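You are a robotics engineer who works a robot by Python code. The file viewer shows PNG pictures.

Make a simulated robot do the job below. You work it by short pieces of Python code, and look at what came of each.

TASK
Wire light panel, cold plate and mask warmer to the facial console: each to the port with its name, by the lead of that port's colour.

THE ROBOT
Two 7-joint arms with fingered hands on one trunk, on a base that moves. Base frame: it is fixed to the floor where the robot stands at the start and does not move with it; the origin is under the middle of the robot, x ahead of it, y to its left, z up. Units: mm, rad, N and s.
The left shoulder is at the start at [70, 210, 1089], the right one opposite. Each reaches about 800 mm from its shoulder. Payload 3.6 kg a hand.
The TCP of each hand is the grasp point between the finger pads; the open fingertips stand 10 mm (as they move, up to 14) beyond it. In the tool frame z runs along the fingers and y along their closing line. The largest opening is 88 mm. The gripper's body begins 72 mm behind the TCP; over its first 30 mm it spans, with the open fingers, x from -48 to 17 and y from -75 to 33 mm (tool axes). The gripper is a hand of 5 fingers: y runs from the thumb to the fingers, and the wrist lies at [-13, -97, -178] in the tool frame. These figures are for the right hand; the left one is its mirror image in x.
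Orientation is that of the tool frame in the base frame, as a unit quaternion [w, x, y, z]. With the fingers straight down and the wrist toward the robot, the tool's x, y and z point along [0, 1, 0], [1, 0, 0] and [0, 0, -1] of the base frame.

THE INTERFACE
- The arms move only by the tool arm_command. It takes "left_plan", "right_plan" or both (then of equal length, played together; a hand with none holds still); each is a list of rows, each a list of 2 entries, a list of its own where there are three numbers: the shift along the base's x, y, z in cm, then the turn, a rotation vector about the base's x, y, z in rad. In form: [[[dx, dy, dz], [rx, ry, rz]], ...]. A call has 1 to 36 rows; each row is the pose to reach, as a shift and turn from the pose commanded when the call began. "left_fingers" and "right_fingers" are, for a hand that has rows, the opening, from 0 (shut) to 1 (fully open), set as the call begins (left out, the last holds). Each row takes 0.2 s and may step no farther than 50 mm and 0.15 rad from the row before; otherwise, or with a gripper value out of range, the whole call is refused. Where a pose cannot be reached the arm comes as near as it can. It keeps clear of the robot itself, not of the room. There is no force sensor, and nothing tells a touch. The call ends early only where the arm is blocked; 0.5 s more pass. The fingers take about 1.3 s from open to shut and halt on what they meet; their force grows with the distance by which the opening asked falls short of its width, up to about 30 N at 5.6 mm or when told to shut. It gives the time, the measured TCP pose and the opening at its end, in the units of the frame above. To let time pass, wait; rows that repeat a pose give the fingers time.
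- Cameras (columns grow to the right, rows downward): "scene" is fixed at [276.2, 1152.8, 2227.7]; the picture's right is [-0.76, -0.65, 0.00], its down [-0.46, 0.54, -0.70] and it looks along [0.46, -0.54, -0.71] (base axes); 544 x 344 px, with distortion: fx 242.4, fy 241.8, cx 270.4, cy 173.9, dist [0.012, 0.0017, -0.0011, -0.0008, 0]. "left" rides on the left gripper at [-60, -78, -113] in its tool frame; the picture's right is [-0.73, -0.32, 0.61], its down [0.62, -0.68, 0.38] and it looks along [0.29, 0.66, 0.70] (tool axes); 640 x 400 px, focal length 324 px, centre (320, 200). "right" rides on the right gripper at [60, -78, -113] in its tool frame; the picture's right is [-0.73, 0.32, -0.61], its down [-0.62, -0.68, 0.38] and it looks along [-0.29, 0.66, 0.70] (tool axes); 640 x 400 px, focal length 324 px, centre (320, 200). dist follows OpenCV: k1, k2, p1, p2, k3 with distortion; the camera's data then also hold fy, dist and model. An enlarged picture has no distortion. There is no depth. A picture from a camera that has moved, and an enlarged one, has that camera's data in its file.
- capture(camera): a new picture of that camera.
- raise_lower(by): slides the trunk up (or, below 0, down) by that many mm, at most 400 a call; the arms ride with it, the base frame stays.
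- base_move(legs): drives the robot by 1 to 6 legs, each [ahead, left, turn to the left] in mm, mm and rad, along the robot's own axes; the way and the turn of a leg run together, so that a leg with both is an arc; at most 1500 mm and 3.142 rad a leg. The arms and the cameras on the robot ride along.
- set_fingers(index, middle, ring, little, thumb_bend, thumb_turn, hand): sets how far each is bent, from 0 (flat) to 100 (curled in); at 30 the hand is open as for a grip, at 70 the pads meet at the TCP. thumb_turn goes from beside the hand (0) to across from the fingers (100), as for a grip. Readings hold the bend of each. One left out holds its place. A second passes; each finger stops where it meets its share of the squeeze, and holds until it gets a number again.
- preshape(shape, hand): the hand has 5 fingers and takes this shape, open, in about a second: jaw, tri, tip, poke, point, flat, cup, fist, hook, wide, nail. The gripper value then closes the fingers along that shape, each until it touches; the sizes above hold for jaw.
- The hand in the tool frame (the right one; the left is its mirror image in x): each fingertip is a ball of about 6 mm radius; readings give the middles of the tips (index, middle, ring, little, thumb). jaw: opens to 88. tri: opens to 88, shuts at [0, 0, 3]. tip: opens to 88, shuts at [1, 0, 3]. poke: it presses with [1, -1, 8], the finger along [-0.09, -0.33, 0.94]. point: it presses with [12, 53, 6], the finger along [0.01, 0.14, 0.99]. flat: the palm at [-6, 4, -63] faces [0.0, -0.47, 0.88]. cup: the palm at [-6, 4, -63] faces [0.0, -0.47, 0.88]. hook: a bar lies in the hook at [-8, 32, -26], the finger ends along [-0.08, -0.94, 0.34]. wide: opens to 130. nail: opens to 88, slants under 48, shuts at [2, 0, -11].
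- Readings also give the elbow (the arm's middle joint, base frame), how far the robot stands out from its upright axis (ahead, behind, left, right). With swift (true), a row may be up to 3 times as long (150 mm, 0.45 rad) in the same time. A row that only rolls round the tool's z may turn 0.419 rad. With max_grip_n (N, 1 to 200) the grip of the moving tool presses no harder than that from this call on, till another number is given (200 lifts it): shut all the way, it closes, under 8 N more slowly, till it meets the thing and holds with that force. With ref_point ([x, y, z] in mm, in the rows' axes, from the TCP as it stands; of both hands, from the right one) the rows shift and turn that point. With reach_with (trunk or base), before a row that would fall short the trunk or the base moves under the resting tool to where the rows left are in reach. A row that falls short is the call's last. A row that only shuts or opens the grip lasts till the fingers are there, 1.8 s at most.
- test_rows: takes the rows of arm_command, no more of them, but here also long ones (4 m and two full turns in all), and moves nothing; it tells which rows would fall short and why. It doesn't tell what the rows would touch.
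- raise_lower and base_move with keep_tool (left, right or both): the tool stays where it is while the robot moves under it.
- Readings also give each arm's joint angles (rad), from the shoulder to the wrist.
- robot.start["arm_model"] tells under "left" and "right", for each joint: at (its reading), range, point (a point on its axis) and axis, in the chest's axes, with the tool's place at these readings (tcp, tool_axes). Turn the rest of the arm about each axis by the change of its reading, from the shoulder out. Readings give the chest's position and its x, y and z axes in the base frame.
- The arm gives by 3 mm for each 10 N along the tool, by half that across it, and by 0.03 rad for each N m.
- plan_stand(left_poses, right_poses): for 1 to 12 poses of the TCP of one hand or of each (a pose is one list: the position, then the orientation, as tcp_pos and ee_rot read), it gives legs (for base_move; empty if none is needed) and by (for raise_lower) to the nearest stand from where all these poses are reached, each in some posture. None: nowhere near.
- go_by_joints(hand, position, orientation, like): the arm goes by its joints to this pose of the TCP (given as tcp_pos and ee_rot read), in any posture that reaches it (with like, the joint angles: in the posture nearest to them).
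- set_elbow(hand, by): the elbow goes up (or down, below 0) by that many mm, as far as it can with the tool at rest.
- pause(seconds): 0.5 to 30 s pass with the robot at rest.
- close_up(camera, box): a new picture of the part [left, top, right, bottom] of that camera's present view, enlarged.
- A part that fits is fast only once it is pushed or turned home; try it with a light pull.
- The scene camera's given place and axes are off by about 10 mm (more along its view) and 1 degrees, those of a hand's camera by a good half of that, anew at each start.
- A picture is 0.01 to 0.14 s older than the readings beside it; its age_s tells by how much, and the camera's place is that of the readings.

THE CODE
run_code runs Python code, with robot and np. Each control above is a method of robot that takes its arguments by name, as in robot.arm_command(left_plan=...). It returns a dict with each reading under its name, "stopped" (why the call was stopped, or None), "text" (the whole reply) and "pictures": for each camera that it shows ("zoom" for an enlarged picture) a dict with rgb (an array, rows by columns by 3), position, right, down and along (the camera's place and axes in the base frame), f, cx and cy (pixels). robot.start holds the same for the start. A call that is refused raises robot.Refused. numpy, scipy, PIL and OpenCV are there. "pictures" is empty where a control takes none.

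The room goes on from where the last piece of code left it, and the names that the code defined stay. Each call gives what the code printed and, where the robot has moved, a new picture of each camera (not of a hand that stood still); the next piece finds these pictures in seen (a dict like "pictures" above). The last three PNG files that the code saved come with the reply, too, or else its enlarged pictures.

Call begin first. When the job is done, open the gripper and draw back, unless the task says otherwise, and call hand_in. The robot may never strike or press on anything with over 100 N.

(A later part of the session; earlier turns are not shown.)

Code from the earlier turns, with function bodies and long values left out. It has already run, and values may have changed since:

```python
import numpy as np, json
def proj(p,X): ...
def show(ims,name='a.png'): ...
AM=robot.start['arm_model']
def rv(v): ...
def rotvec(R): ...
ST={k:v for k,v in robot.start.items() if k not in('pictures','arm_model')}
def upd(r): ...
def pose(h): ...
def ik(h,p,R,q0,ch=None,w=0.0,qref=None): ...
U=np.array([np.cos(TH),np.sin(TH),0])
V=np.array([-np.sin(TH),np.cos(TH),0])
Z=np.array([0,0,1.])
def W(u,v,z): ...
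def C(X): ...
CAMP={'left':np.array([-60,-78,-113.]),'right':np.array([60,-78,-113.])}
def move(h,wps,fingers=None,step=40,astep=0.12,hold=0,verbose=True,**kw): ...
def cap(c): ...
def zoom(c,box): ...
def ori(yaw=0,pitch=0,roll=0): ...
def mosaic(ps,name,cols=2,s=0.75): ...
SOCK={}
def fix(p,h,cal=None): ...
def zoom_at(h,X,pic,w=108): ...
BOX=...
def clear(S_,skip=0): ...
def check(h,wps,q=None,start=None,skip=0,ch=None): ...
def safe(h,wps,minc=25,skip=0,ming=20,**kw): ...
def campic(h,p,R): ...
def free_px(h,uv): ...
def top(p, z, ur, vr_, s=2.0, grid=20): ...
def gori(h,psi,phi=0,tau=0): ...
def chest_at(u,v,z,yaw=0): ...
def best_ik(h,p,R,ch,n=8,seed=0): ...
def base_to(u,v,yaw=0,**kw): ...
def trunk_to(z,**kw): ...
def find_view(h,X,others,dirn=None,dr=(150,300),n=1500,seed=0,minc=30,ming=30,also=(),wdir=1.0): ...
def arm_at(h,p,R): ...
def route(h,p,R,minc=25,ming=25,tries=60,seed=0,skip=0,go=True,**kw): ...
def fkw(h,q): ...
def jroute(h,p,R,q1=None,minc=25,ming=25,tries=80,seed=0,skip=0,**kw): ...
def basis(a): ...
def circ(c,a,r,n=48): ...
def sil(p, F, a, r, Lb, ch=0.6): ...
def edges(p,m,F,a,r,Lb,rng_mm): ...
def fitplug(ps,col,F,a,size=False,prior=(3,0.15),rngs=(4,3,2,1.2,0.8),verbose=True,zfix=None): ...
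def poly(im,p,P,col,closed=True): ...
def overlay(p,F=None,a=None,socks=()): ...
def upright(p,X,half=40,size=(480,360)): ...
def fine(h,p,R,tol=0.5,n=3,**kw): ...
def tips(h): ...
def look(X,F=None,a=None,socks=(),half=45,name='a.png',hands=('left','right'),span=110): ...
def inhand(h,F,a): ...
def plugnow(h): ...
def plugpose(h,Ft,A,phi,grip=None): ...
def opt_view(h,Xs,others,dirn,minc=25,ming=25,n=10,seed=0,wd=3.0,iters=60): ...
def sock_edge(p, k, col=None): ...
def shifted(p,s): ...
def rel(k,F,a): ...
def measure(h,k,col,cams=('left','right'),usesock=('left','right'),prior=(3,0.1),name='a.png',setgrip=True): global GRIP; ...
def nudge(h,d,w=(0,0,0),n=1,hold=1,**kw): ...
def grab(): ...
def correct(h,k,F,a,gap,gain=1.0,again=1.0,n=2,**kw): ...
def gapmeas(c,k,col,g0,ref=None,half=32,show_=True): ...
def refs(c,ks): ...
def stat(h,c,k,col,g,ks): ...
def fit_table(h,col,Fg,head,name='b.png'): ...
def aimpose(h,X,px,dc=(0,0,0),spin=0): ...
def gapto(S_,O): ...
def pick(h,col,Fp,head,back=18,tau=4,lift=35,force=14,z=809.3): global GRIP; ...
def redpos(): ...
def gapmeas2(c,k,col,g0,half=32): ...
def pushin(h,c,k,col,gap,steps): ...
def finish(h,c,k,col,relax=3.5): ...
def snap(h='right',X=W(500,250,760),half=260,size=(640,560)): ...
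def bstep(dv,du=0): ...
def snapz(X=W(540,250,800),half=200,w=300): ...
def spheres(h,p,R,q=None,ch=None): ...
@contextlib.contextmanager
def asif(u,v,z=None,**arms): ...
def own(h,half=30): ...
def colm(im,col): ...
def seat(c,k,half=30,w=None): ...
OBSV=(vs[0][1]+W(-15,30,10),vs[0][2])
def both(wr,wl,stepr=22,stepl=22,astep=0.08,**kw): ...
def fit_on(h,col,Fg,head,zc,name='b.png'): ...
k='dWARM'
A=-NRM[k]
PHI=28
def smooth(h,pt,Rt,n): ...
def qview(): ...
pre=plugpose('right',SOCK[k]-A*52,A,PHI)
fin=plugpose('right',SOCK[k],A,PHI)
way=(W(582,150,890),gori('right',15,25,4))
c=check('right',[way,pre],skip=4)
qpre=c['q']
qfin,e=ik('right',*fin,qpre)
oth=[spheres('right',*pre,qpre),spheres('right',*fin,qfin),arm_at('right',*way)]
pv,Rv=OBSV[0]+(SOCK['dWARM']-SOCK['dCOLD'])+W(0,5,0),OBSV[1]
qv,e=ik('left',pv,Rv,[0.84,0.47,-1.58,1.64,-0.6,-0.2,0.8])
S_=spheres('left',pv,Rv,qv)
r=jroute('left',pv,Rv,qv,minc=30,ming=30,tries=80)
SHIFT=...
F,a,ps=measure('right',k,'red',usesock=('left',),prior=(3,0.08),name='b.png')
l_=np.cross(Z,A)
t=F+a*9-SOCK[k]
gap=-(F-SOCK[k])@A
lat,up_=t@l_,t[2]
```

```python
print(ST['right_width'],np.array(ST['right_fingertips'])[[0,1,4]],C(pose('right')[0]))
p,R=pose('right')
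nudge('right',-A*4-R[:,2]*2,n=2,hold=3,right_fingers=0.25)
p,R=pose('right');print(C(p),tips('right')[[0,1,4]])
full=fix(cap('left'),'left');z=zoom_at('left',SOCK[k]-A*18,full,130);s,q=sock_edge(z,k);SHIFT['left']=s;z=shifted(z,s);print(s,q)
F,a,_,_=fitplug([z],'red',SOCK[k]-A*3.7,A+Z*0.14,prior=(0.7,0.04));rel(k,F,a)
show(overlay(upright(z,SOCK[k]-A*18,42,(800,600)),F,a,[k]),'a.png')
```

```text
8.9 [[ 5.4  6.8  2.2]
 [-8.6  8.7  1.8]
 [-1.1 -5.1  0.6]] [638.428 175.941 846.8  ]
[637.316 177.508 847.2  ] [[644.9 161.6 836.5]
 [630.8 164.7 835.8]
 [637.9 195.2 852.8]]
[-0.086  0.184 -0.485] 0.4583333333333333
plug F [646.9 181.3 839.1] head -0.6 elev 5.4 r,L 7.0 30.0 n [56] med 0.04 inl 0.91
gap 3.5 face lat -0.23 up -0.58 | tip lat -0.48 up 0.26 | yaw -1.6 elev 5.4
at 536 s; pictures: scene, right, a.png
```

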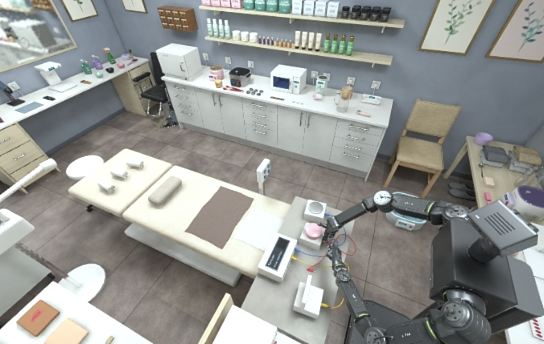

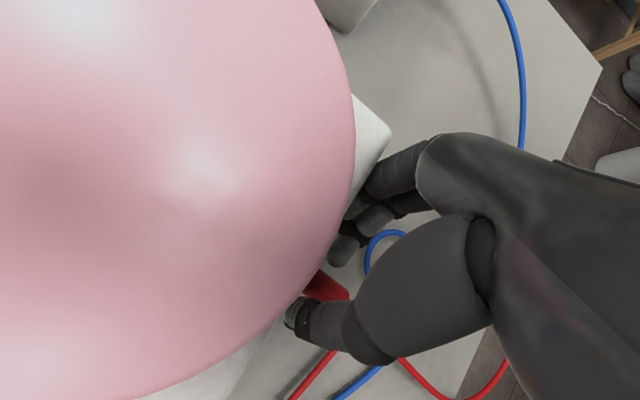

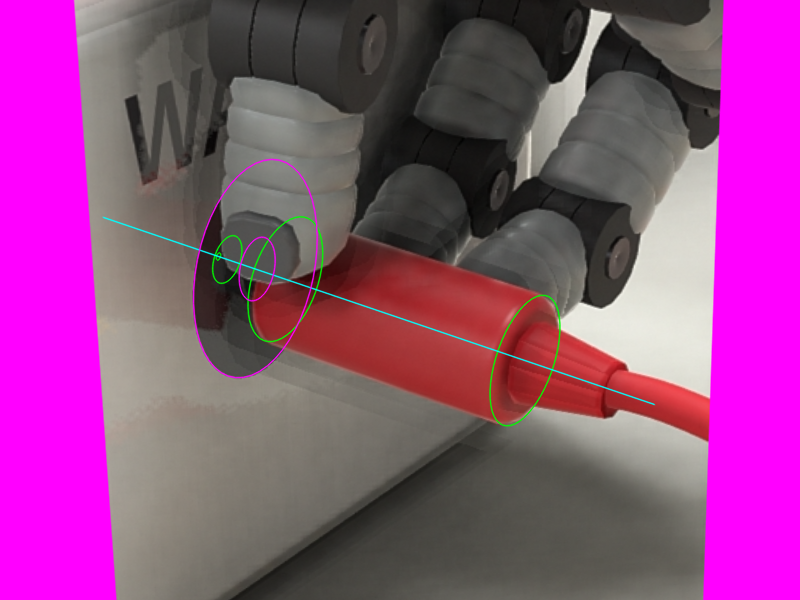

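```python
GRIP=(np.array([17.5,-0.5,3.0]),np.array([0.997,0.0,0.07]))
pg,Rg=plugpose('right',F,a,PHI);p,R=pose('right')
nudge('right',-A*9,n=2,hold=1);p,R=pose('right');print(C(p))
move('right',[(p+(pg-p)@A*A,Rg),(pg,Rg)],step=4,hold=1);print(tips('right')[[0,1,4]],C(F-a*17.5))
z=shifted(zoom_at('left',SOCK[k]-A*18,fix(cap('left'),'left'),130),SHIFT['left']);i1=overlay(upright(z,SOCK[k]-A*18,42,(640,480)),F,a,[k])
nudge('right',[0,0,0],hold=6,right_fingers=0.0,max_grip_n=16);print(ST['right_width'],np.array(ST['right_fingertips'])[[0,1,4]])
z=shifted(zoom_at('left',SOCK[k]-A*18,fix(cap('left'),'left'),130),SHIFT['left']);s,q=sock_edge(z,k);print(s,q);z=shifted(z,s)
F,a,_,_=fitplug([z],'red',F,a,prior=(0.7,0.04));rel(k,F,a);inhand('right',F,a)
mosaic([i1,overlay(upright(z,SOCK[k]-A*18,42,(640,480)),F,a,[k])],'a.png',s=1)
```

```text
[628.25  176.363 845.7  ]
right at uvz [628.8 180.2 839.1] err [-0.4 -0.1  0.4] aerr 0.002 w 21.5 q [ 1.12  0.47 -1.92  1.1  -2.    0.94 -0.6 ]
[[638.4 167.1 828.8]
 [623.3 167.4 827.1]
 [629.1 197.8 844.7]] [629.527 181.44  837.416]
7.4 [[  7.2  10.    4.3]
 [ -8.3  10.4   2.6]
 [ -0.2 -10.3   2.1]]
[-0.015  0.029 -0.08 ] 0.7916666666666666
plug F [647.1 180.7 838.9] head 0.3 elev 3.1 r,L 7.0 30.0 n [48] med 0.04 inl 0.98
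gap 3.4 face lat -0.83 up -0.71 | tip lat -0.93 up -0.23 | yaw -0.7 elev 3.1
in hand F [17.9  0.4  3.3] a [0.994 0.006 0.111]
at 540 s; pictures: scene, right, a.png
```

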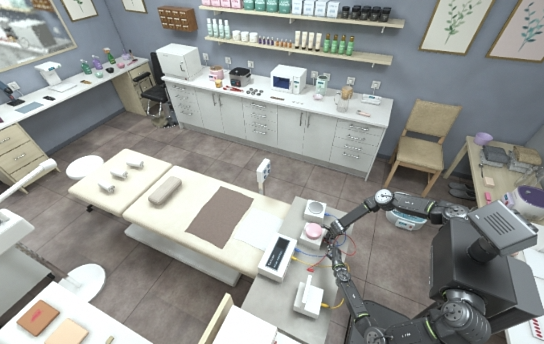

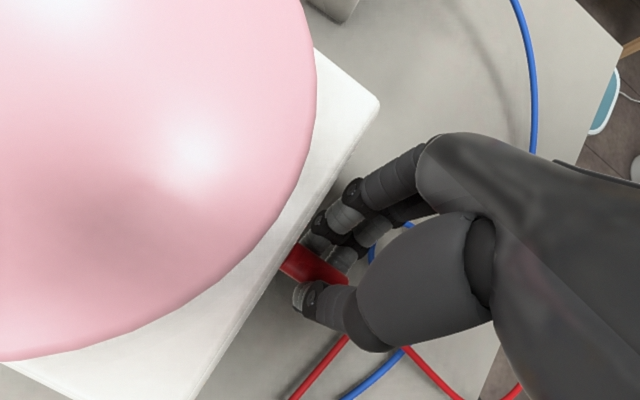

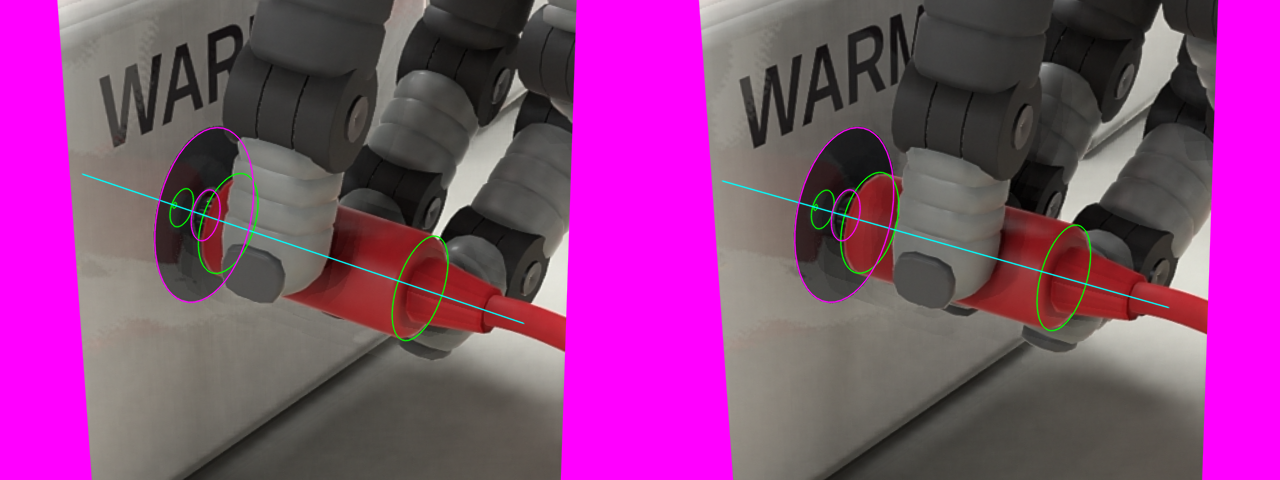

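```python
p,R=pose('right');w=np.cross(a,A)*0.8;piv=SOCK[k]
nudge('right',piv+rv(w)@(p-piv)-p,w,n=2,max_grip_n=18)
p0,R0=pose('right')
print(pushin('right','left',k,'red',3.4,[3.5,2,2,2,1.5]))
```

```text
step 3.5 tcp 0.3 gap 4.2 (raw 4.2) off 0.21 tilt -1.4 | socket moved along -0.0 across -0.1 q 0.79
step 2 tcp 1.8 gap 4.4 (raw 4.4) off 0.29 tilt -2.2 | socket moved along 0.0 across -0.1 q 0.79
step 2 tcp 3.7 gap 4.3 (raw 4.9) off 0.29 tilt -2.3 | socket moved along -0.6 across 0.2 q 0.79
step 2 tcp 5.4 gap 3.9 (raw 1.8) off 0.32 tilt -2.2 | socket moved along 2.0 across 0.6 q 0.78
step 1.5 tcp 7.7 gap 3.7 (raw 0.1) off 0.23 tilt -1.3 | socket moved along 3.6 across 0.6 q 0.72
(np.float64(0.12023518247746155), np.float64(3.5717037037522292))
at 546 s; pictures: scene, right, a.png
```

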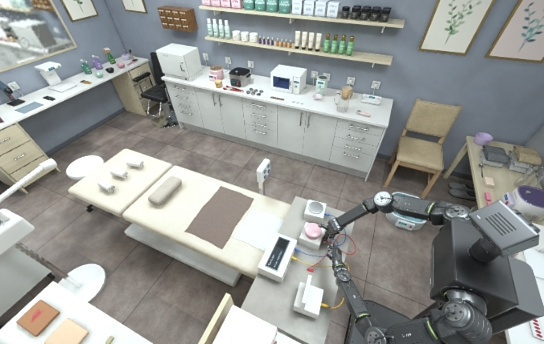

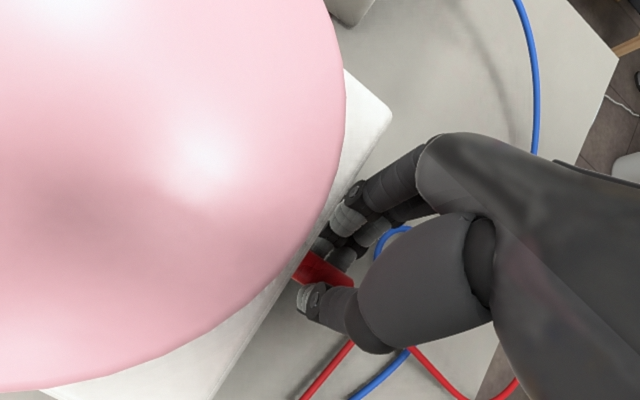

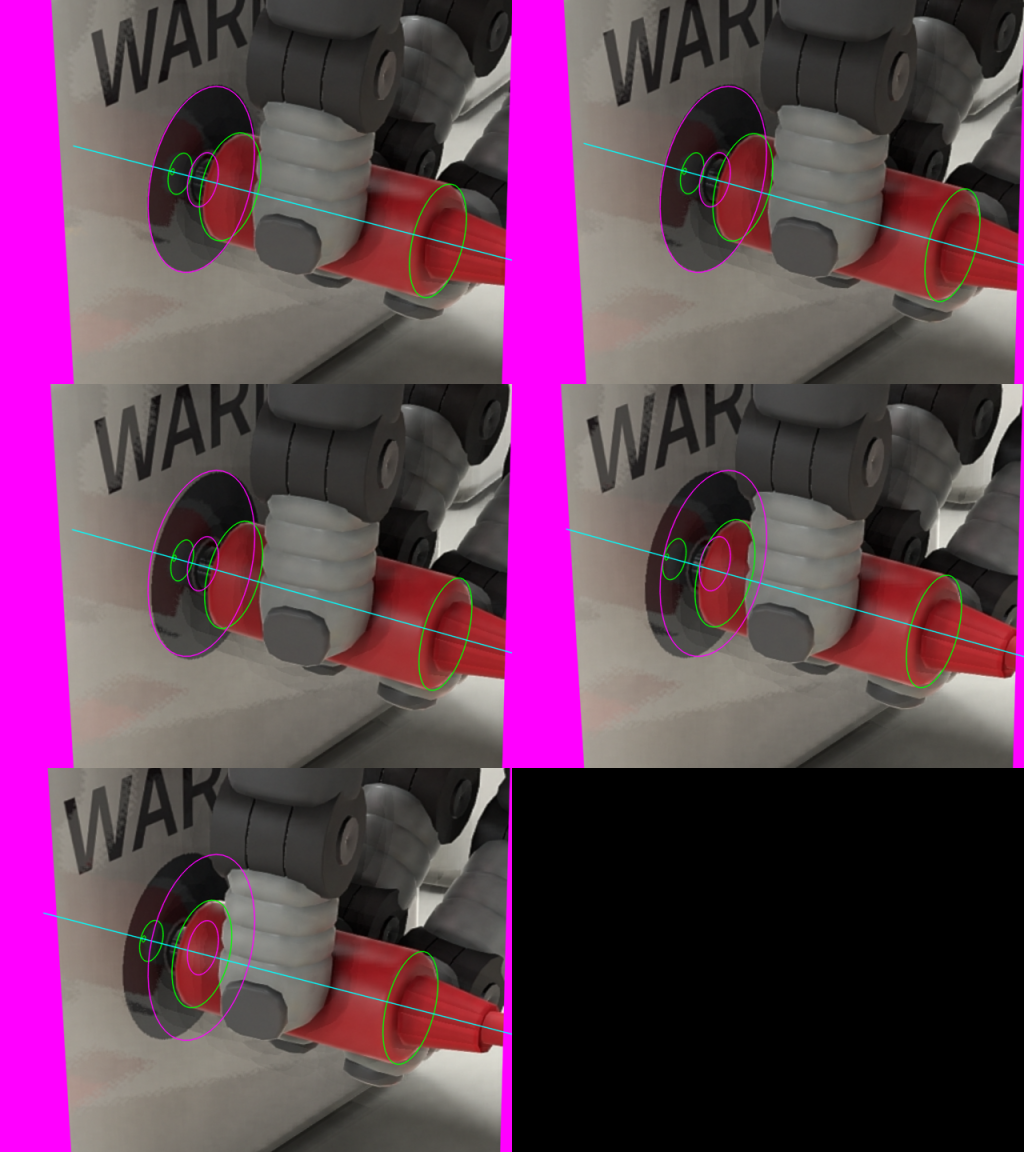

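```python
nudge('right',-A*4.5,n=3,hold=1);nudge('right',[0,0,0],hold=1,max_grip_n=7)
g,sm,im=gapmeas2('left',k,'red',1)
SOCK[k]=SOCK[k]+A*sm;print('warmer moved',sm)
BOX['warmer']=([653,116,800],[786,248,877]);BOX['pot']=([670,133,800],[770,231,922])
r=upd(robot.preshape(shape='poke',hand='left'));print(r['left_fingertips'],r['left_bend'])
O=spheres('right',*pose('right'),ST['right_joint angles']);O=np.vstack([O,O+np.r_[A*5,0]])
PC=W(671,231,877);TIP=np.array([-1,-1,8.]);FD=np.array([0.09,-0.33,0.94])
rng=np.random.default_rng(0);best=[];qc=np.array(ST['left_joint angles']);rg=np.array(AM['left']['range'])
potc=W(720,182,0)
for it in range(20000):
    R=ori(rng.uniform(-110,20),rng.uniform(-45,15),rng.uniform(-45,25));fd=R@FD
    if fd[2]>-0.78: continue
    p=PC-R@TIP;S_=spheres('left',p,R)[2:]
    g1=gapto(S_,O)
    g2=np.where(S_[:,2]-S_[:,3]<922,np.linalg.norm((S_[:,:3]-potc)[:,:2],axis=1)-49-S_[:,3],99).min();g3=(S_[:,2]-S_[:,3]).min()-877
    if min(g1,g2,g3)<2: continue
    c=campic('left',p,R);uv=proj(c,SOCK[k]-A*8)
    if not free_px('left',uv) or (c['position']-SOCK[k])@A>-45: continue
    best.append((min(g1,g2*1.5,30)-10*abs(fd[2]+1),p,R,g1,g2,uv,c['position'],fd))
best.sort(key=lambda b:-b[0]);print(len(best));good=[]
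for b in best[:25]:
    q,e=ik('left',b[1],b[2],qc)
    if e<0.5 and np.min(np.minimum(q-rg[:,0],rg[:,1]-q))>0.1:
        S_=spheres('left',b[1],b[2],q);good.append((b,q))
        if len(good)<6: print(round(b[0],1),b[3],round(b[4],1),b[5].round(0),C(b[6]).round(0),C(b[7]).round(2),q.round(2),clear(S_,4),gapto(S_[4:],O))
```

```text
gap 2.6 (raw -0.8) off 0.24 tilt -2.3 | socket moved along 3.5 across 0.5 q 0.67
warmer moved 3.496165889699276
[[-1.3, 4.3, 3.7], [7.6, -3.1, -35.1], [21.1, -6.0, -43.0], [32.6, -7.2, -45.8], [-9.2, 1.4, -31.9]] [69.0, 90.0, 93.0, 92.0, 100.0, 94.0]
2649
29.5 30.8 20.9 [474. 296.] [538. 249. 955.] [ 0.1  -0.31 -0.95] [ 0.58 -0.18 -0.89  0.63 -1.53 -0.19  2.34] (24.5, 'pot', 10) 36.9
29.4 31.0 21.2 [474. 296.] [538. 249. 954.] [ 0.11 -0.31 -0.94] [ 0.58 -0.18 -0.89  0.62 -1.6  -0.19  2.41] (24.7, 'pot', 10) 37.8
29.4 30.8 21.3 [473. 299.] [540. 249. 957.] [ 0.09 -0.32 -0.94] [ 0.57 -0.18 -0.87  0.63 -1.51 -0.17  2.31] (24.8, 'pot', 10) 35.7
29.4 30.6 21.5 [474. 299.] [538. 248. 956.] [ 0.11 -0.32 -0.94] [ 0.57 -0.18 -0.9   0.63 -1.55 -0.2   2.37] (24.9, 'pot', 10) 36.5
29.4 34.8 20.4 [476. 282.] [532. 260. 940.] [ 0.19 -0.29 -0.94] [ 0.5  -0.3  -0.38  0.54 -0.52  0.2   0.68] (25.0, 'pot', 10) 40.0
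at 549 s; pictures: scene, left, 855_zoom.png
```

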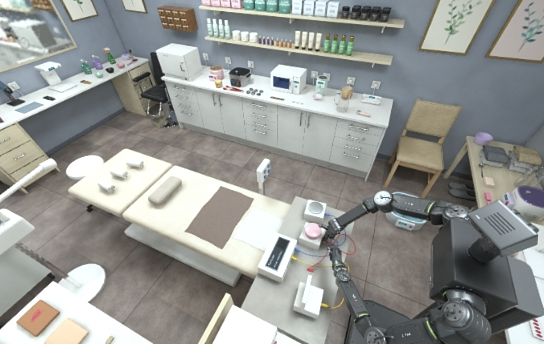

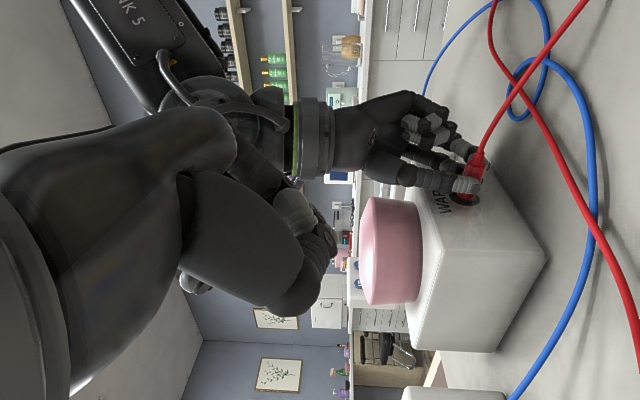

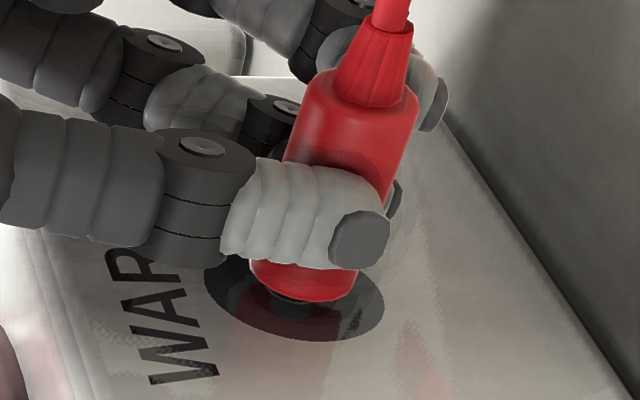

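```python
good=[]
for b in best:
    cam=C(b[6])
    if cam[1]<285 or b[3]<15 or b[4]<8: continue
    good.append(b)
print(len(good));good.sort(key=lambda b:-(min(b[3],25)+min(b[4],15)+40*abs(b[7][2])+0.15*C(b[6])[1]));sel=[]
for b in good[:200]:
    q,e=ik('left',b[1]-Z*6,b[2],qc)
    if e<0.5 and np.min(np.minimum(q-rg[:,0],rg[:,1]-q))>0.1 and q[3]>0.55:
        S_=spheres('left',b[1],b[2],q);sel.append((b,q));print(b[3],round(b[4],1),b[5].round(0),C(b[6]).round(0),C(b[7]).round(2),q.round(2),clear(S_,4),gapto(S_[4:],O))
        if len(sel)>=5: break
```

```text
567
at 549 s; pictures: none, as the robot has not moved
```

```python
nudge('right',[0,0,0],hold=3,right_fingers=0.26)
p,R=pose('right');move('right',[(p-R[:,2]*35-A*5,R),(p-R[:,2]*35-A*20+Z*25,R)],step=15)
show(seat('left',k),'a.png')
fin=plugpose('right',SOCK[k],A,PHI)
for st in [(150,300,1300),(160,260,1290),(160,330,1280)]:
    ch=chest_at(*st);qr,e=ik('right',*fin,ST['right_joint angles'],ch=ch);print(st,'R',qr.round(2),round(e,1));n=0
    for b in good[:60]:
        q,e=ik('left',b[1]-Z*6,b[2],qc,ch=ch)
        if e<0.5 and np.min(np.minimum(q-rg[:,0],rg[:,1]-q))>0.1:
            print('   ',b[3],round(b[4],1),b[5].round(0),C(b[6]).round(0),C(b[7]).round(2),q.round(2),clear(spheres('left',b[1],b[2],q,ch),4));n+=1
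            if n>=2: break
```

```text
right at uvz [610.9 162.8 896.9] err [ 0.2 -1.5  0.6] aerr 0.005 w 23.2 q [ 1.26  0.62 -1.94  1.37 -1.96  1.05 -0.56]
left dWARM shift [ 0.  -0.1  0.2] 0.62
(150, 300, 1300) R [ 1.18  0.5  -1.86  1.49 -2.04  1.21 -0.38] 0.0
    25.1 12.3 [411. 219.] [600. 365. 909.] [ 0.39 -0.28 -0.88] [ 0.81  0.29 -1.34  0.95 -0.57  0.74  0.92] (1.3, 'lpanel', 16)
    24.5 12.6 [408. 219.] [604. 367. 909.] [ 0.4  -0.29 -0.87] [ 0.83  0.27 -1.36  0.92 -0.58  0.78  0.9 ] (1.1, 'lpanel', 15)
(160, 260, 1290) R [ 1.14  0.43 -1.78  1.51 -2.08  1.31 -0.32] 0.0
    25.1 12.3 [411. 219.] [600. 365. 909.] [ 0.39 -0.28 -0.88] [ 0.76  0.42 -1.27  1.1  -0.66  0.75  0.99] (1.1, 'lpanel', 16)
    24.5 12.6 [408. 219.] [604. 367. 909.] [ 0.4  -0.29 -0.87] [ 0.82  0.42 -1.35  1.08 -0.58  0.77  0.93] (-0.3, 'lpanel', 15)
(160, 330, 1280) R [ 1.28  0.6  -1.95  1.61 -2.    1.18 -0.35] 0.0
    25.1 12.3 [411. 219.] [600. 365. 909.] [ 0.39 -0.28 -0.88] [ 0.83  0.28 -1.36  1.06 -0.64  0.63  1.03] (-7.3, 'lpanel', 15)
    24.5 12.6 [408. 219.] [604. 367. 909.] [ 0.4  -0.29 -0.87] [ 0.82  0.27 -1.32  1.04 -0.71  0.69  1.04] (-8.9, 'lpanel', 15)
at 552 s; pictures: scene, right, a.png
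```

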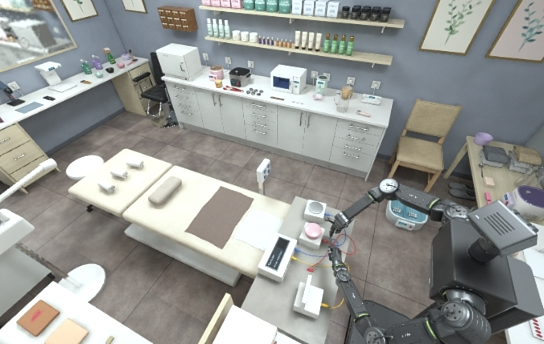

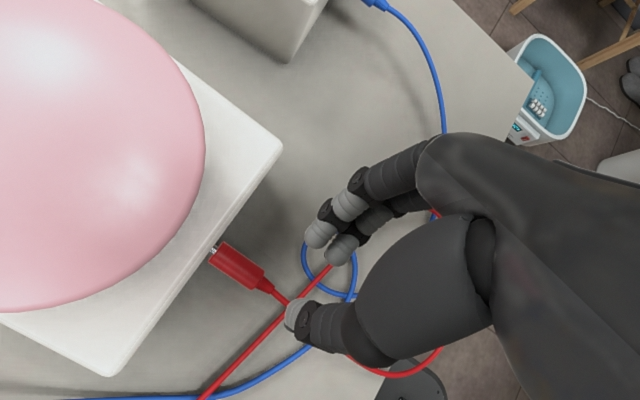

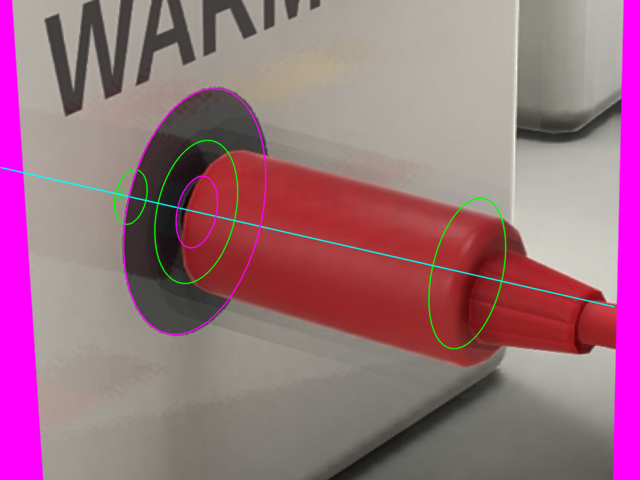

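```python
STAND=(160,250,1310);ch=chest_at(*STAND);sel=[]
qr,e=ik('right',*fin,ST['right_joint angles'],ch=ch);OR=spheres('right',*fin,qr,ch);print(qr.round(2))
for b in good[::3]:
    q,e=ik('left',b[1]-Z*6,b[2],qc,ch=ch)
    if e<0.5 and np.min(np.minimum(q-rg[:,0],rg[:,1]-q))>0.15:
        S_=spheres('left',b[1],b[2],q,ch);cS=C(S_[:,:3]);lo,hi=map(np.array,BOX['lpanel']);cp_=(np.linalg.norm(np.maximum(np.maximum(lo-cS,cS-hi),0),axis=1)-S_[:,3]).min();g1=gapto(S_[2:],OR)
        sel.append((min(cp_,35)+min(g1,25)+min(b[4],15)+60*abs(b[7][2])+0.05*C(b[6])[1],b,q,cp_,g1))
sel.sort(key=lambda s:-s[0])
for s,b,q,cp_,g1 in sel[:4]: print(round(s,1),'panel',round(cp_),'gap',g1,'pot',round(b[4],1),b[5].round(0),C(b[6]).round(0),C(b[7]).round(2),q.round(2))
```

```text
[ 1.14  0.37 -1.84  1.43 -2.07  1.25 -0.3 ]
146.2 panel 44 gap 42.7 pot 15.5 [458. 271.] [548. 298. 943.] [ 0.07 -0.34 -0.94] [ 0.48  0.49 -1.12  1.39 -0.37  0.07  1.34]
146.1 panel 42 gap 42.3 pot 14.9 [456. 273.] [551. 299. 948.] [ 0.03 -0.35 -0.94] [ 0.52  0.5  -1.17  1.39 -0.33  0.06  1.38]
145.8 panel 57 gap 37.0 pot 14.1 [463. 253.] [540. 292. 934.] [ 0.19 -0.24 -0.95] [ 0.44  0.48 -1.08  1.44 -0.45 -0.    1.22]
145.7 panel 51 gap 41.6 pot 15.3 [457. 279.] [551. 290. 956.] [-0.01 -0.35 -0.94] [ 0.54  0.51 -1.2   1.43 -0.24 -0.05  1.38]
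at 552 s; pictures: none, as the robot has not moved
```

```python
base_to(*STAND[:2],keep_tool='both');trunk_to(STAND[2],keep_tool='both')
BR=sel[0][1];pB,RB=BR[1],BR[2]
r=safe('left',[(pB+Z*60+V*25,RB),(pB+Z*20,RB)],minc=5,skip=2,ming=10,step=20,hold=1)
print(tips('left')[0],np.round(ST['left_joint angles'],2))
fr=fix(cap('right'),'right');show(top(fr,877,(630,730),(150,270),5,10),'a.png')
show(seat('left',k,half=60,w=220),'b.png')
```

```text
base [161.2 250.2   0. ] -0.4 L [597. 301. 951.] R [611. 165. 896.]
chest z 1312.5 L [597. 301. 952.] R [612. 165. 898.]
left at uvz [668.5 235.6 903. ] err [-1.7 -0.9 -0.4] aerr 0.002 w 0.2 q [ 0.52  0.55 -1.17  1.52 -0.26 -0.02  1.3 ]
[667.4 232.3 900.3] [ 0.52  0.55 -1.17  1.52 -0.26 -0.02  1.3 ]
left dWARM shift [-0.9 -1.   0.3] 0.78
at 561 s; pictures: scene, left, a.png, b.png
```

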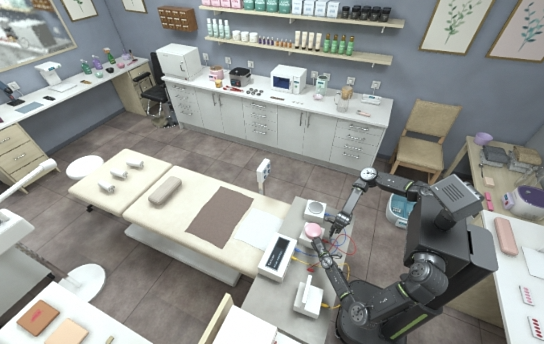

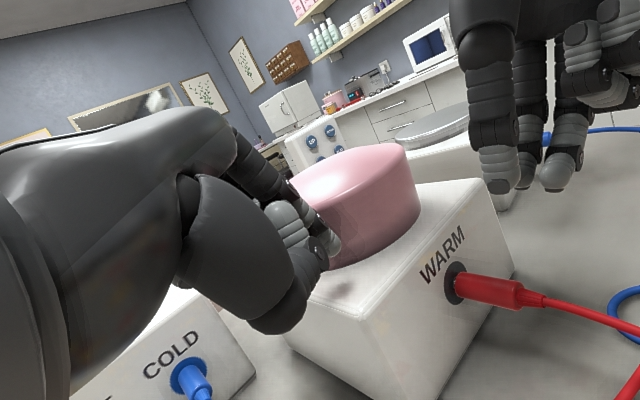

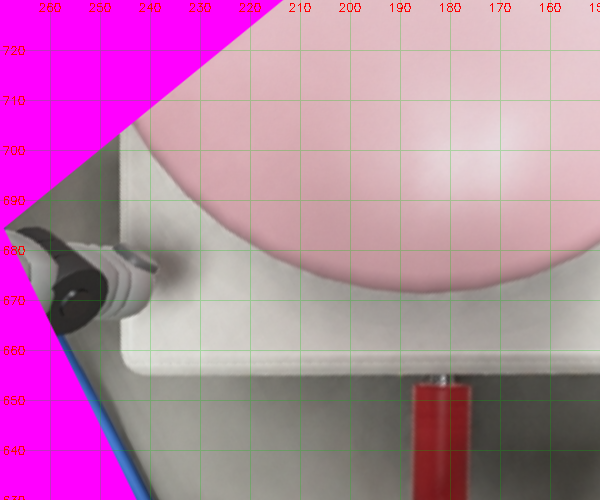

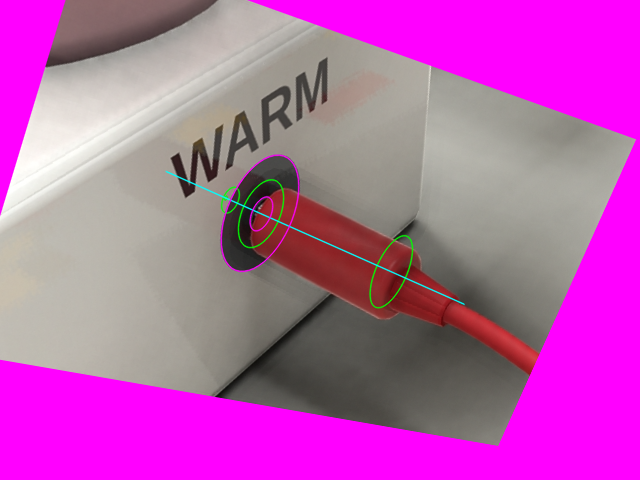

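```python
pL0=pose('left')[0]
nudge('left',-Z*16+U*2,n=3);print(C(pose('left')[0]-pL0),tips('left')[0])
nudge('left',-Z*7,n=3);print(C(pose('left')[0]-pL0),tips('left')[0],ST['left_fingertips'][0])
full=fix(cap('left'),'left');z=zoom_at('left',SOCK[k]-A*18,full,170);s,q=sock_edge(z,k);SHIFT['left']=s;z=shifted(z,s);print(C(s),q)
F,a,_,_=fitplug([z],'red',SOCK[k]-A*2.6,A+Z*0.05,prior=(0.7,0.04));rel(k,F,a)
GRIP=(np.array([18.5,-0.5,3.0]),np.array([0.997,0.0,0.07]))
pg,Rg=plugpose('right',F+A*0.5,(a+A)/np.linalg.norm(a+A),PHI)
move('right',[(pg-Rg[:,2]*35-A*4,Rg),(pg-Rg[:,2]*10,Rg)],step=12,hold=1,fingers=0.24);move('right',[(pg,Rg)],step=4,hold=1);print(tips('right')[[0,1,4]],C(F-a*18))
z=shifted(zoom_at('left',SOCK[k]-A*18,fix(cap('left'),'left'),200),SHIFT['left']);show(overlay(upright(z,SOCK[k]-A*18,42,(640,480)),F,a,[k]),'a.png')
```

```text
[  3.931   2.826 -17.4  ] [671.3 235.1 882.9]
[  1.662   0.356 -21.6  ] [669.9 232.3 880.3] [-2.3, 0.8, 2.9]
[-1.27  -1.415  0.437] 0.7916666666666666
plug F [653.5 179.7 837.7] head 3.1 elev 5.2 r,L 7.0 30.0 n [68] med 0.05 inl 0.99
gap 0.5 face lat -1.92 up -1.91 | tip lat -1.60 up -1.10 | yaw 2.1 elev 5.1
right at uvz [634.7 173.5 846.1] err [ 0.2  0.5 -0.8] aerr 0.005 w 21.1 q [ 1.25  0.39 -2.    1.54 -2.06  1.16 -0.2 ]
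right at uvz [635.6 176.  839.2] err [ 0.8 -1.6  1. ] aerr 0.008 w 21.1 q [ 1.23  0.38 -2.    1.5  -2.06  1.14 -0.2 ]
[[643.6 162.6 828.8]
 [629.6 163.6 828.6]
 [634.8 192.8 844.8]] [635.58  178.716 836.124]
at 567 s; pictures: scene, right, left, a.png
```

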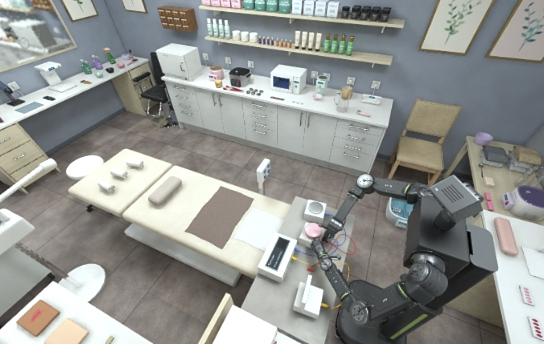

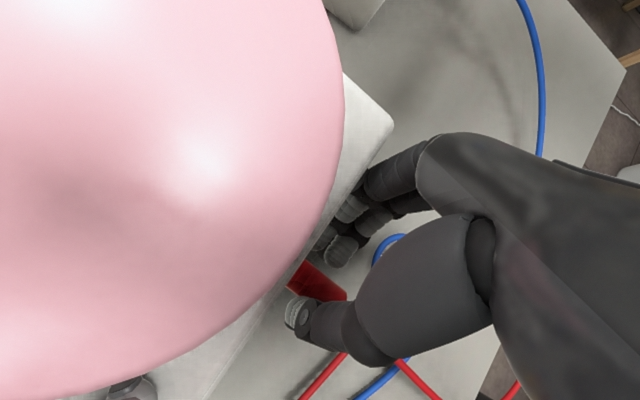

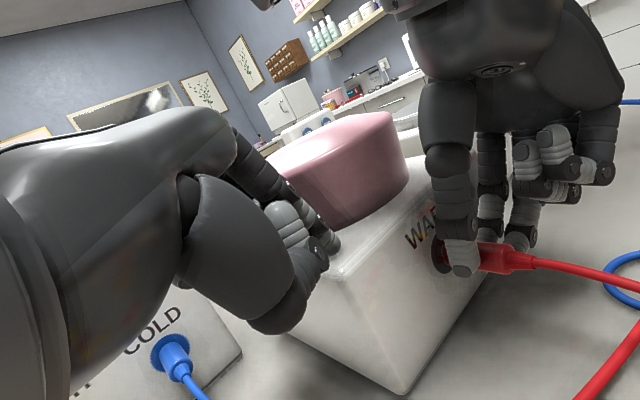

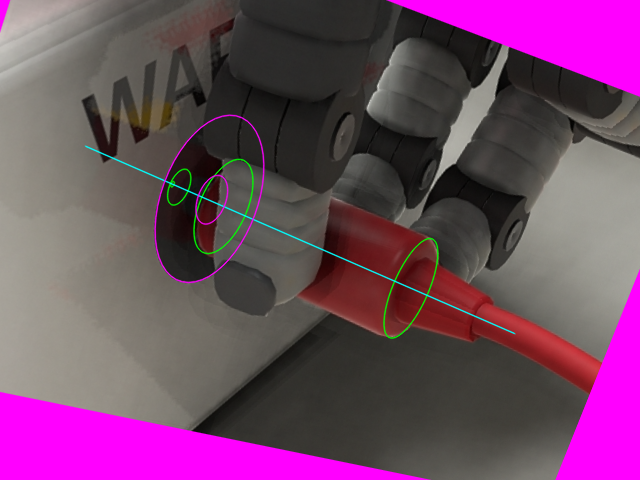

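```python
nudge('left',-Z*4,n=2);print(C(pose('left')[0]-pL0),tips('left')[0],ST['left_fingertips'][0])
aa=A+Z*0.03;aa/=np.linalg.norm(aa);Ft=SOCK[k]+U*0.6-A*2.6
pg,Rg=plugpose('right',Ft,aa,PHI);p,R=pose('right');nudge('right',(pg-p)*0.85,rotvec(Rg@R.T),n=2);print(C(pose('right')[0]-pg))
nudge('right',[0,0,0],hold=6,right_fingers=0.0,max_grip_n=18);print(ST['right_width'],np.array(ST['right_fingertips'])[[0,1,4]])
full=fix(cap('left'),'left');z=zoom_at('left',SOCK[k]-A*12,full,170);s,q=sock_edge(z,k);print(s,q)
if q>0.4: SHIFT['left']=s
gapmeas2('left',k,'red',2.6)
p0,R0=pose('right')
print(pushin('right','left',k,'red',2.6,[3.5,2,2,2,1.5]))
```

```text
[  1.979   1.097 -22.4  ] [670.4 233.5 879.4] [-1.8, 0.7, 2.8]
[ 1.575  0.288 -0.951]
8.2 [[  6.4   9.4   3.1]
 [ -7.7  10.3   3.3]
 [  0.  -10.6   2. ]]
[-1.073 -1.481 -0.094] 0.5833333333333334
gap 2.7 (raw 2.7) off 0.11 tilt -1.6 | socket moved along 0.0 across 0.0 q 0.61
step 3.5 tcp 1.5 gap 2.6 (raw 3.5) off 0.16 tilt -1.8 | socket moved along -0.9 across 0.6 q 0.57
step 2 tcp 1.5 gap 2.6 (raw 3.5) off 0.13 tilt -2.2 | socket moved along -0.9 across 0.6 q 0.60
step 2 tcp 4.2 gap 2.6 (raw 3.4) off 0.18 tilt -2.4 | socket moved along -0.9 across 0.6 q 0.57
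step 2 tcp 4.7 gap 2.3 (raw 3.2) off 0.14 tilt -2.2 | socket moved along -0.9 across 0.7 q 0.57
step 1.5 tcp 6.4 gap 1.3 (raw 1.0) off 0.27 tilt -2.4 | socket moved along 0.3 across 0.4 q 0.49
(np.float64(0.9620337390291273), np.float64(0.3252781862949689))
at 575 s; pictures: scene, right, a.png
```

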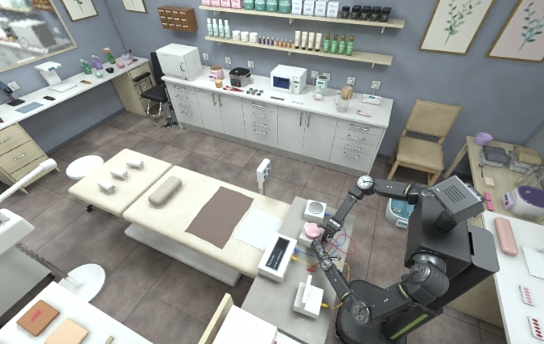

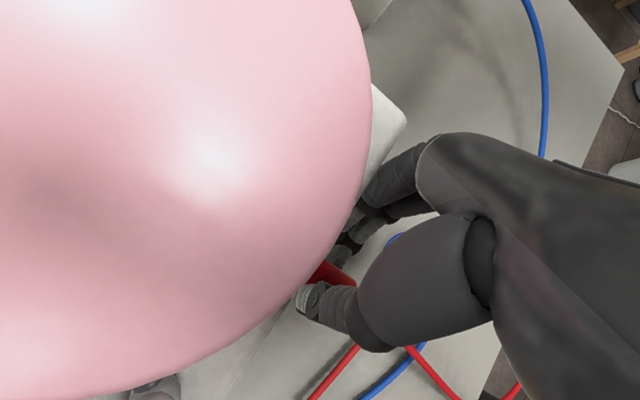

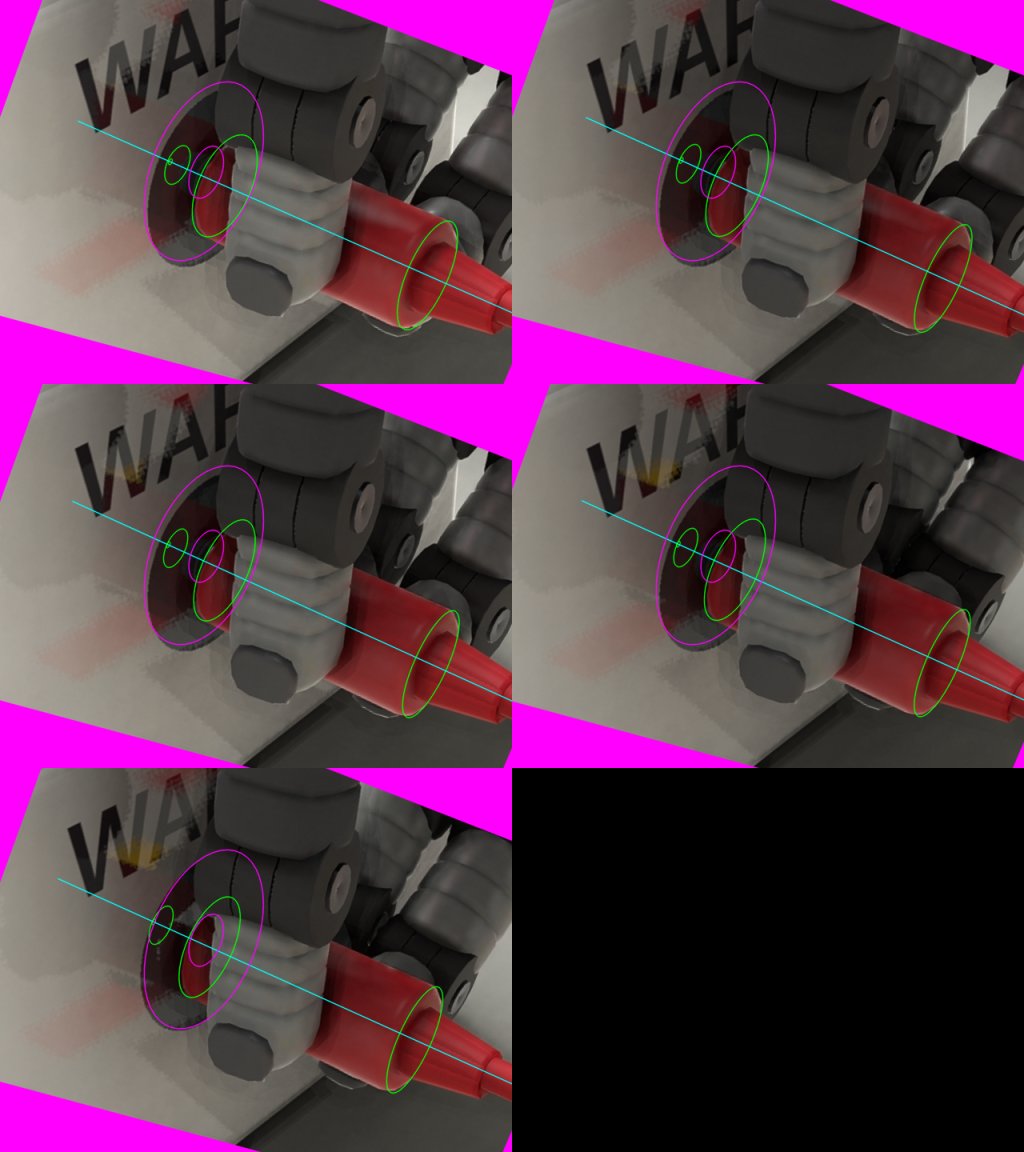

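```python
print(np.array(ST['right_fingertips'])[[0,1,4]],tips('right')[[0,1,4]],tips('left')[0])
print(pushin('right','left',k,'red',1.3,[1.5,1.5]))
print(tips('right')[[0,1,4]],tips('left')[0])
```

```text
[[  7.5   8.6   3.5]
 [ -5.1  10.4   2.5]
 [ -1.8 -10.1   1.7]] [[648.5 173.9 831.2]
 [636.  172.  830.2]
 [638.5 189.7 840.8]] [672.9 233.1 878.7]
step 1.5 tcp 7.1 gap 0.0 (raw -0.7) off -0.01 tilt 1.7 | socket moved along 0.7 across -1.6 q 0.39
(np.float64(-0.6899397486399521), np.float64(0.7226998193687757))
[[648.6 173.9 834.5]
 [635.3 175.4 831.9]
 [641.7 190.9 842.4]] [673.  232.3 879.1]
at 576 s; pictures: scene, a.png
```

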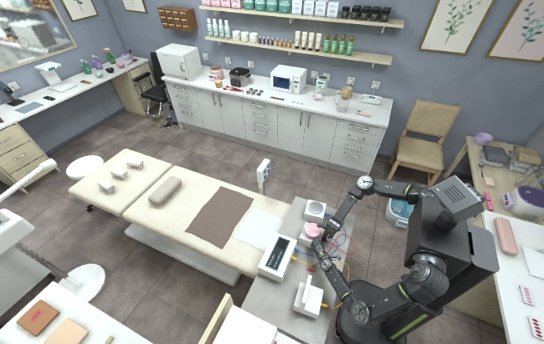

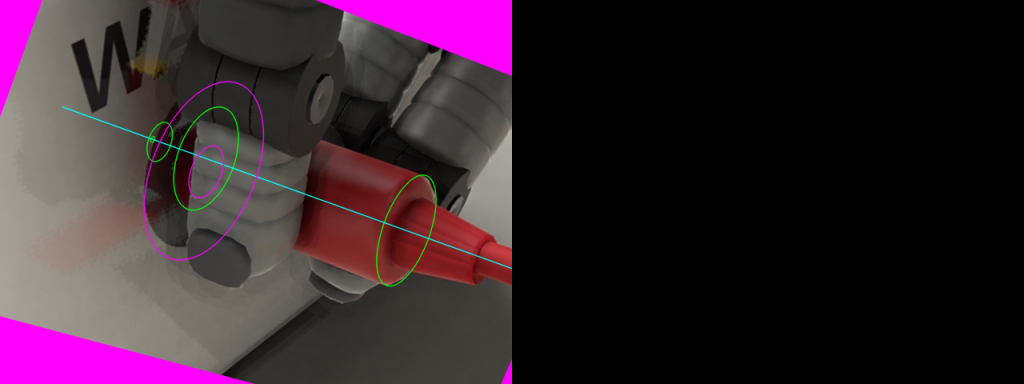

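```python
print(finish('right','left',k,'red',relax=5))
fr=fix(cap('right'),'right');z=zoom_at('right',SOCK[k]-A*15,fr,130);show(z['rgb'],'b.png')
show(seat('left',k,w=170),'c.png')
```

```text
pulled; tcp 3.4 gap -0.3 (raw -0.8) off 0.06 tilt 2.3 | socket moved along 0.5 across -0.3 q 0.44
right at uvz [614.  163.3 905.2] err [ 0.7  0.5 -0.5] aerr 0.003 w 23.6 q [ 1.4   0.47 -2.03  1.76 -1.98  1.23 -0.11]
gap -1.0 (raw -1.5) off -0.16 tilt 1.3 | socket moved along 0.5 across -0.3 q 0.79
True
left dWARM shift [-1.8 -1.2 -0.4] 0.79
at 583 s; pictures: scene, right, a.png, b.png, c.png
```

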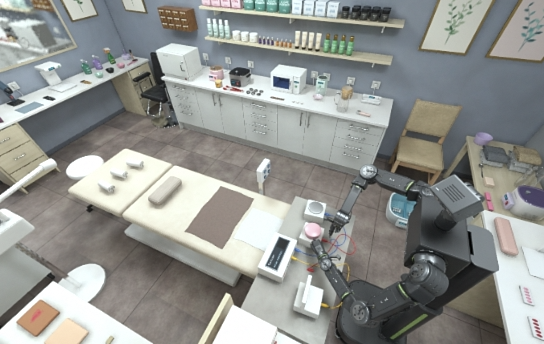

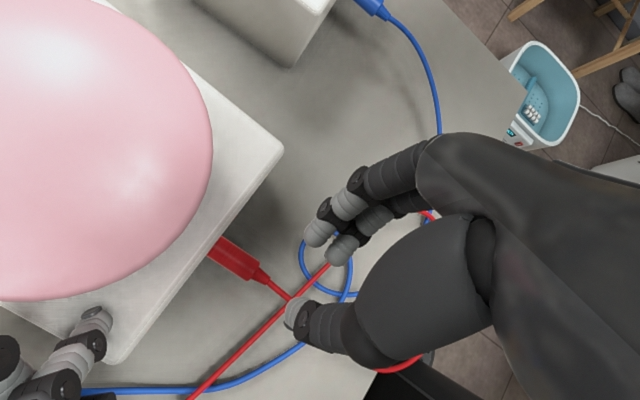

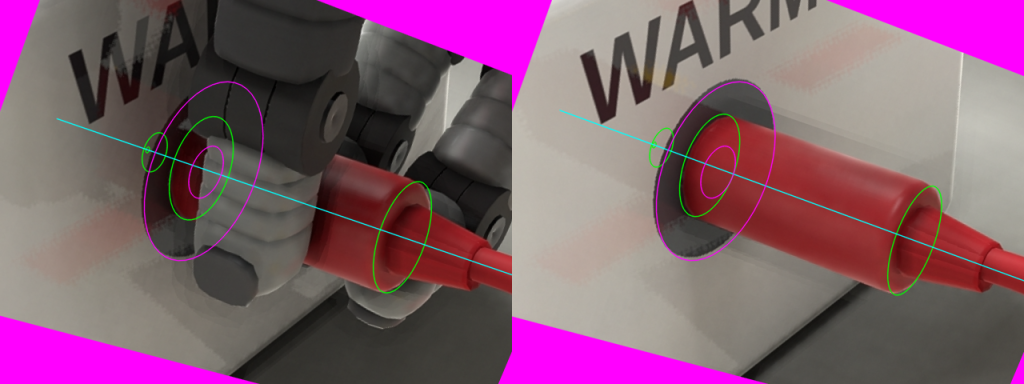

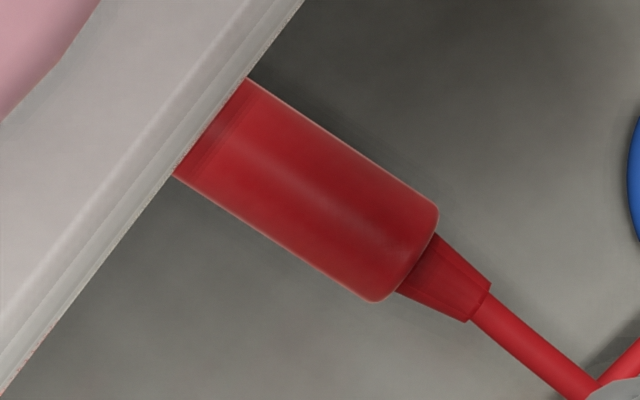

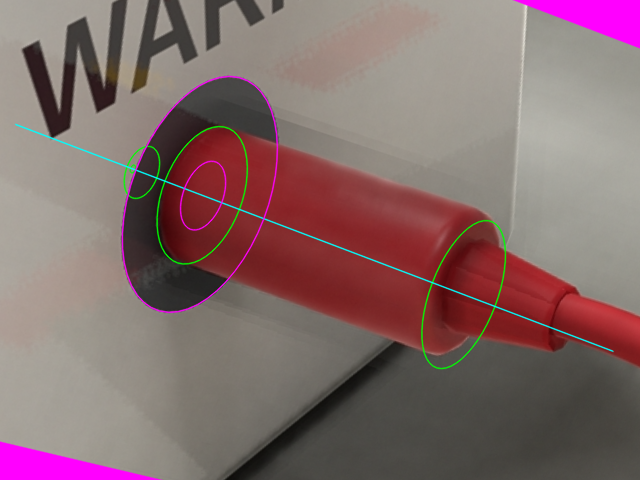

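```python
p,R=pose('left');move('left',[(p+Z*30+V*10,R),(p+Z*110+V*50-U*30,R)],step=20)
r=upd(robot.preshape(shape='tri',hand='left'));nudge('left',[0,0,0],hold=2,left_fingers=0.25)
a_=safe('left',[(W(600,540,1100),ori(-15,-10,0))],minc=30,hold=1)
b_=safe('right',[(W(610,200,990),gori('right',30,15,4)),(W(640,330,1000),gori('right',80,0,4))],minc=15,hold=1)
fl=fix(cap('left'),'left');fr=fix(cap('right'),'right')
show(np.hstack([top(fl,807,(540,800),(280,520),2.6,20),top(fr,807,(540,800),(280,520),2.6,20)]),'a.png')
show(zoom('scene',[260,200,370,330])['rgb'],'b.png')
```

```text
left at uvz [642.3 286.3 985.2] err [ 1.  -0.5 -4.2] aerr 0.006 w 0.2 q [ 0.64  0.86 -1.25  1.91 -0.12 -0.17  1.34]
left at uvz [ 599.9  540.6 1101.1] err [-0.2  0.5  1.1] aerr 0.005 w 20.9 q [ 1.26  1.6  -1.47  2.37  0.87 -0.75  0.8 ]
right at uvz [ 638.3  329.6 1000.6] err [-1.5 -0.8  0.6] aerr 0.003 w 23.6 q [ 1.7  -0.03 -2.12  1.72 -2.19  1.24 -0.95]
at 594 s; pictures: scene, right, left, a.png, b.png
```

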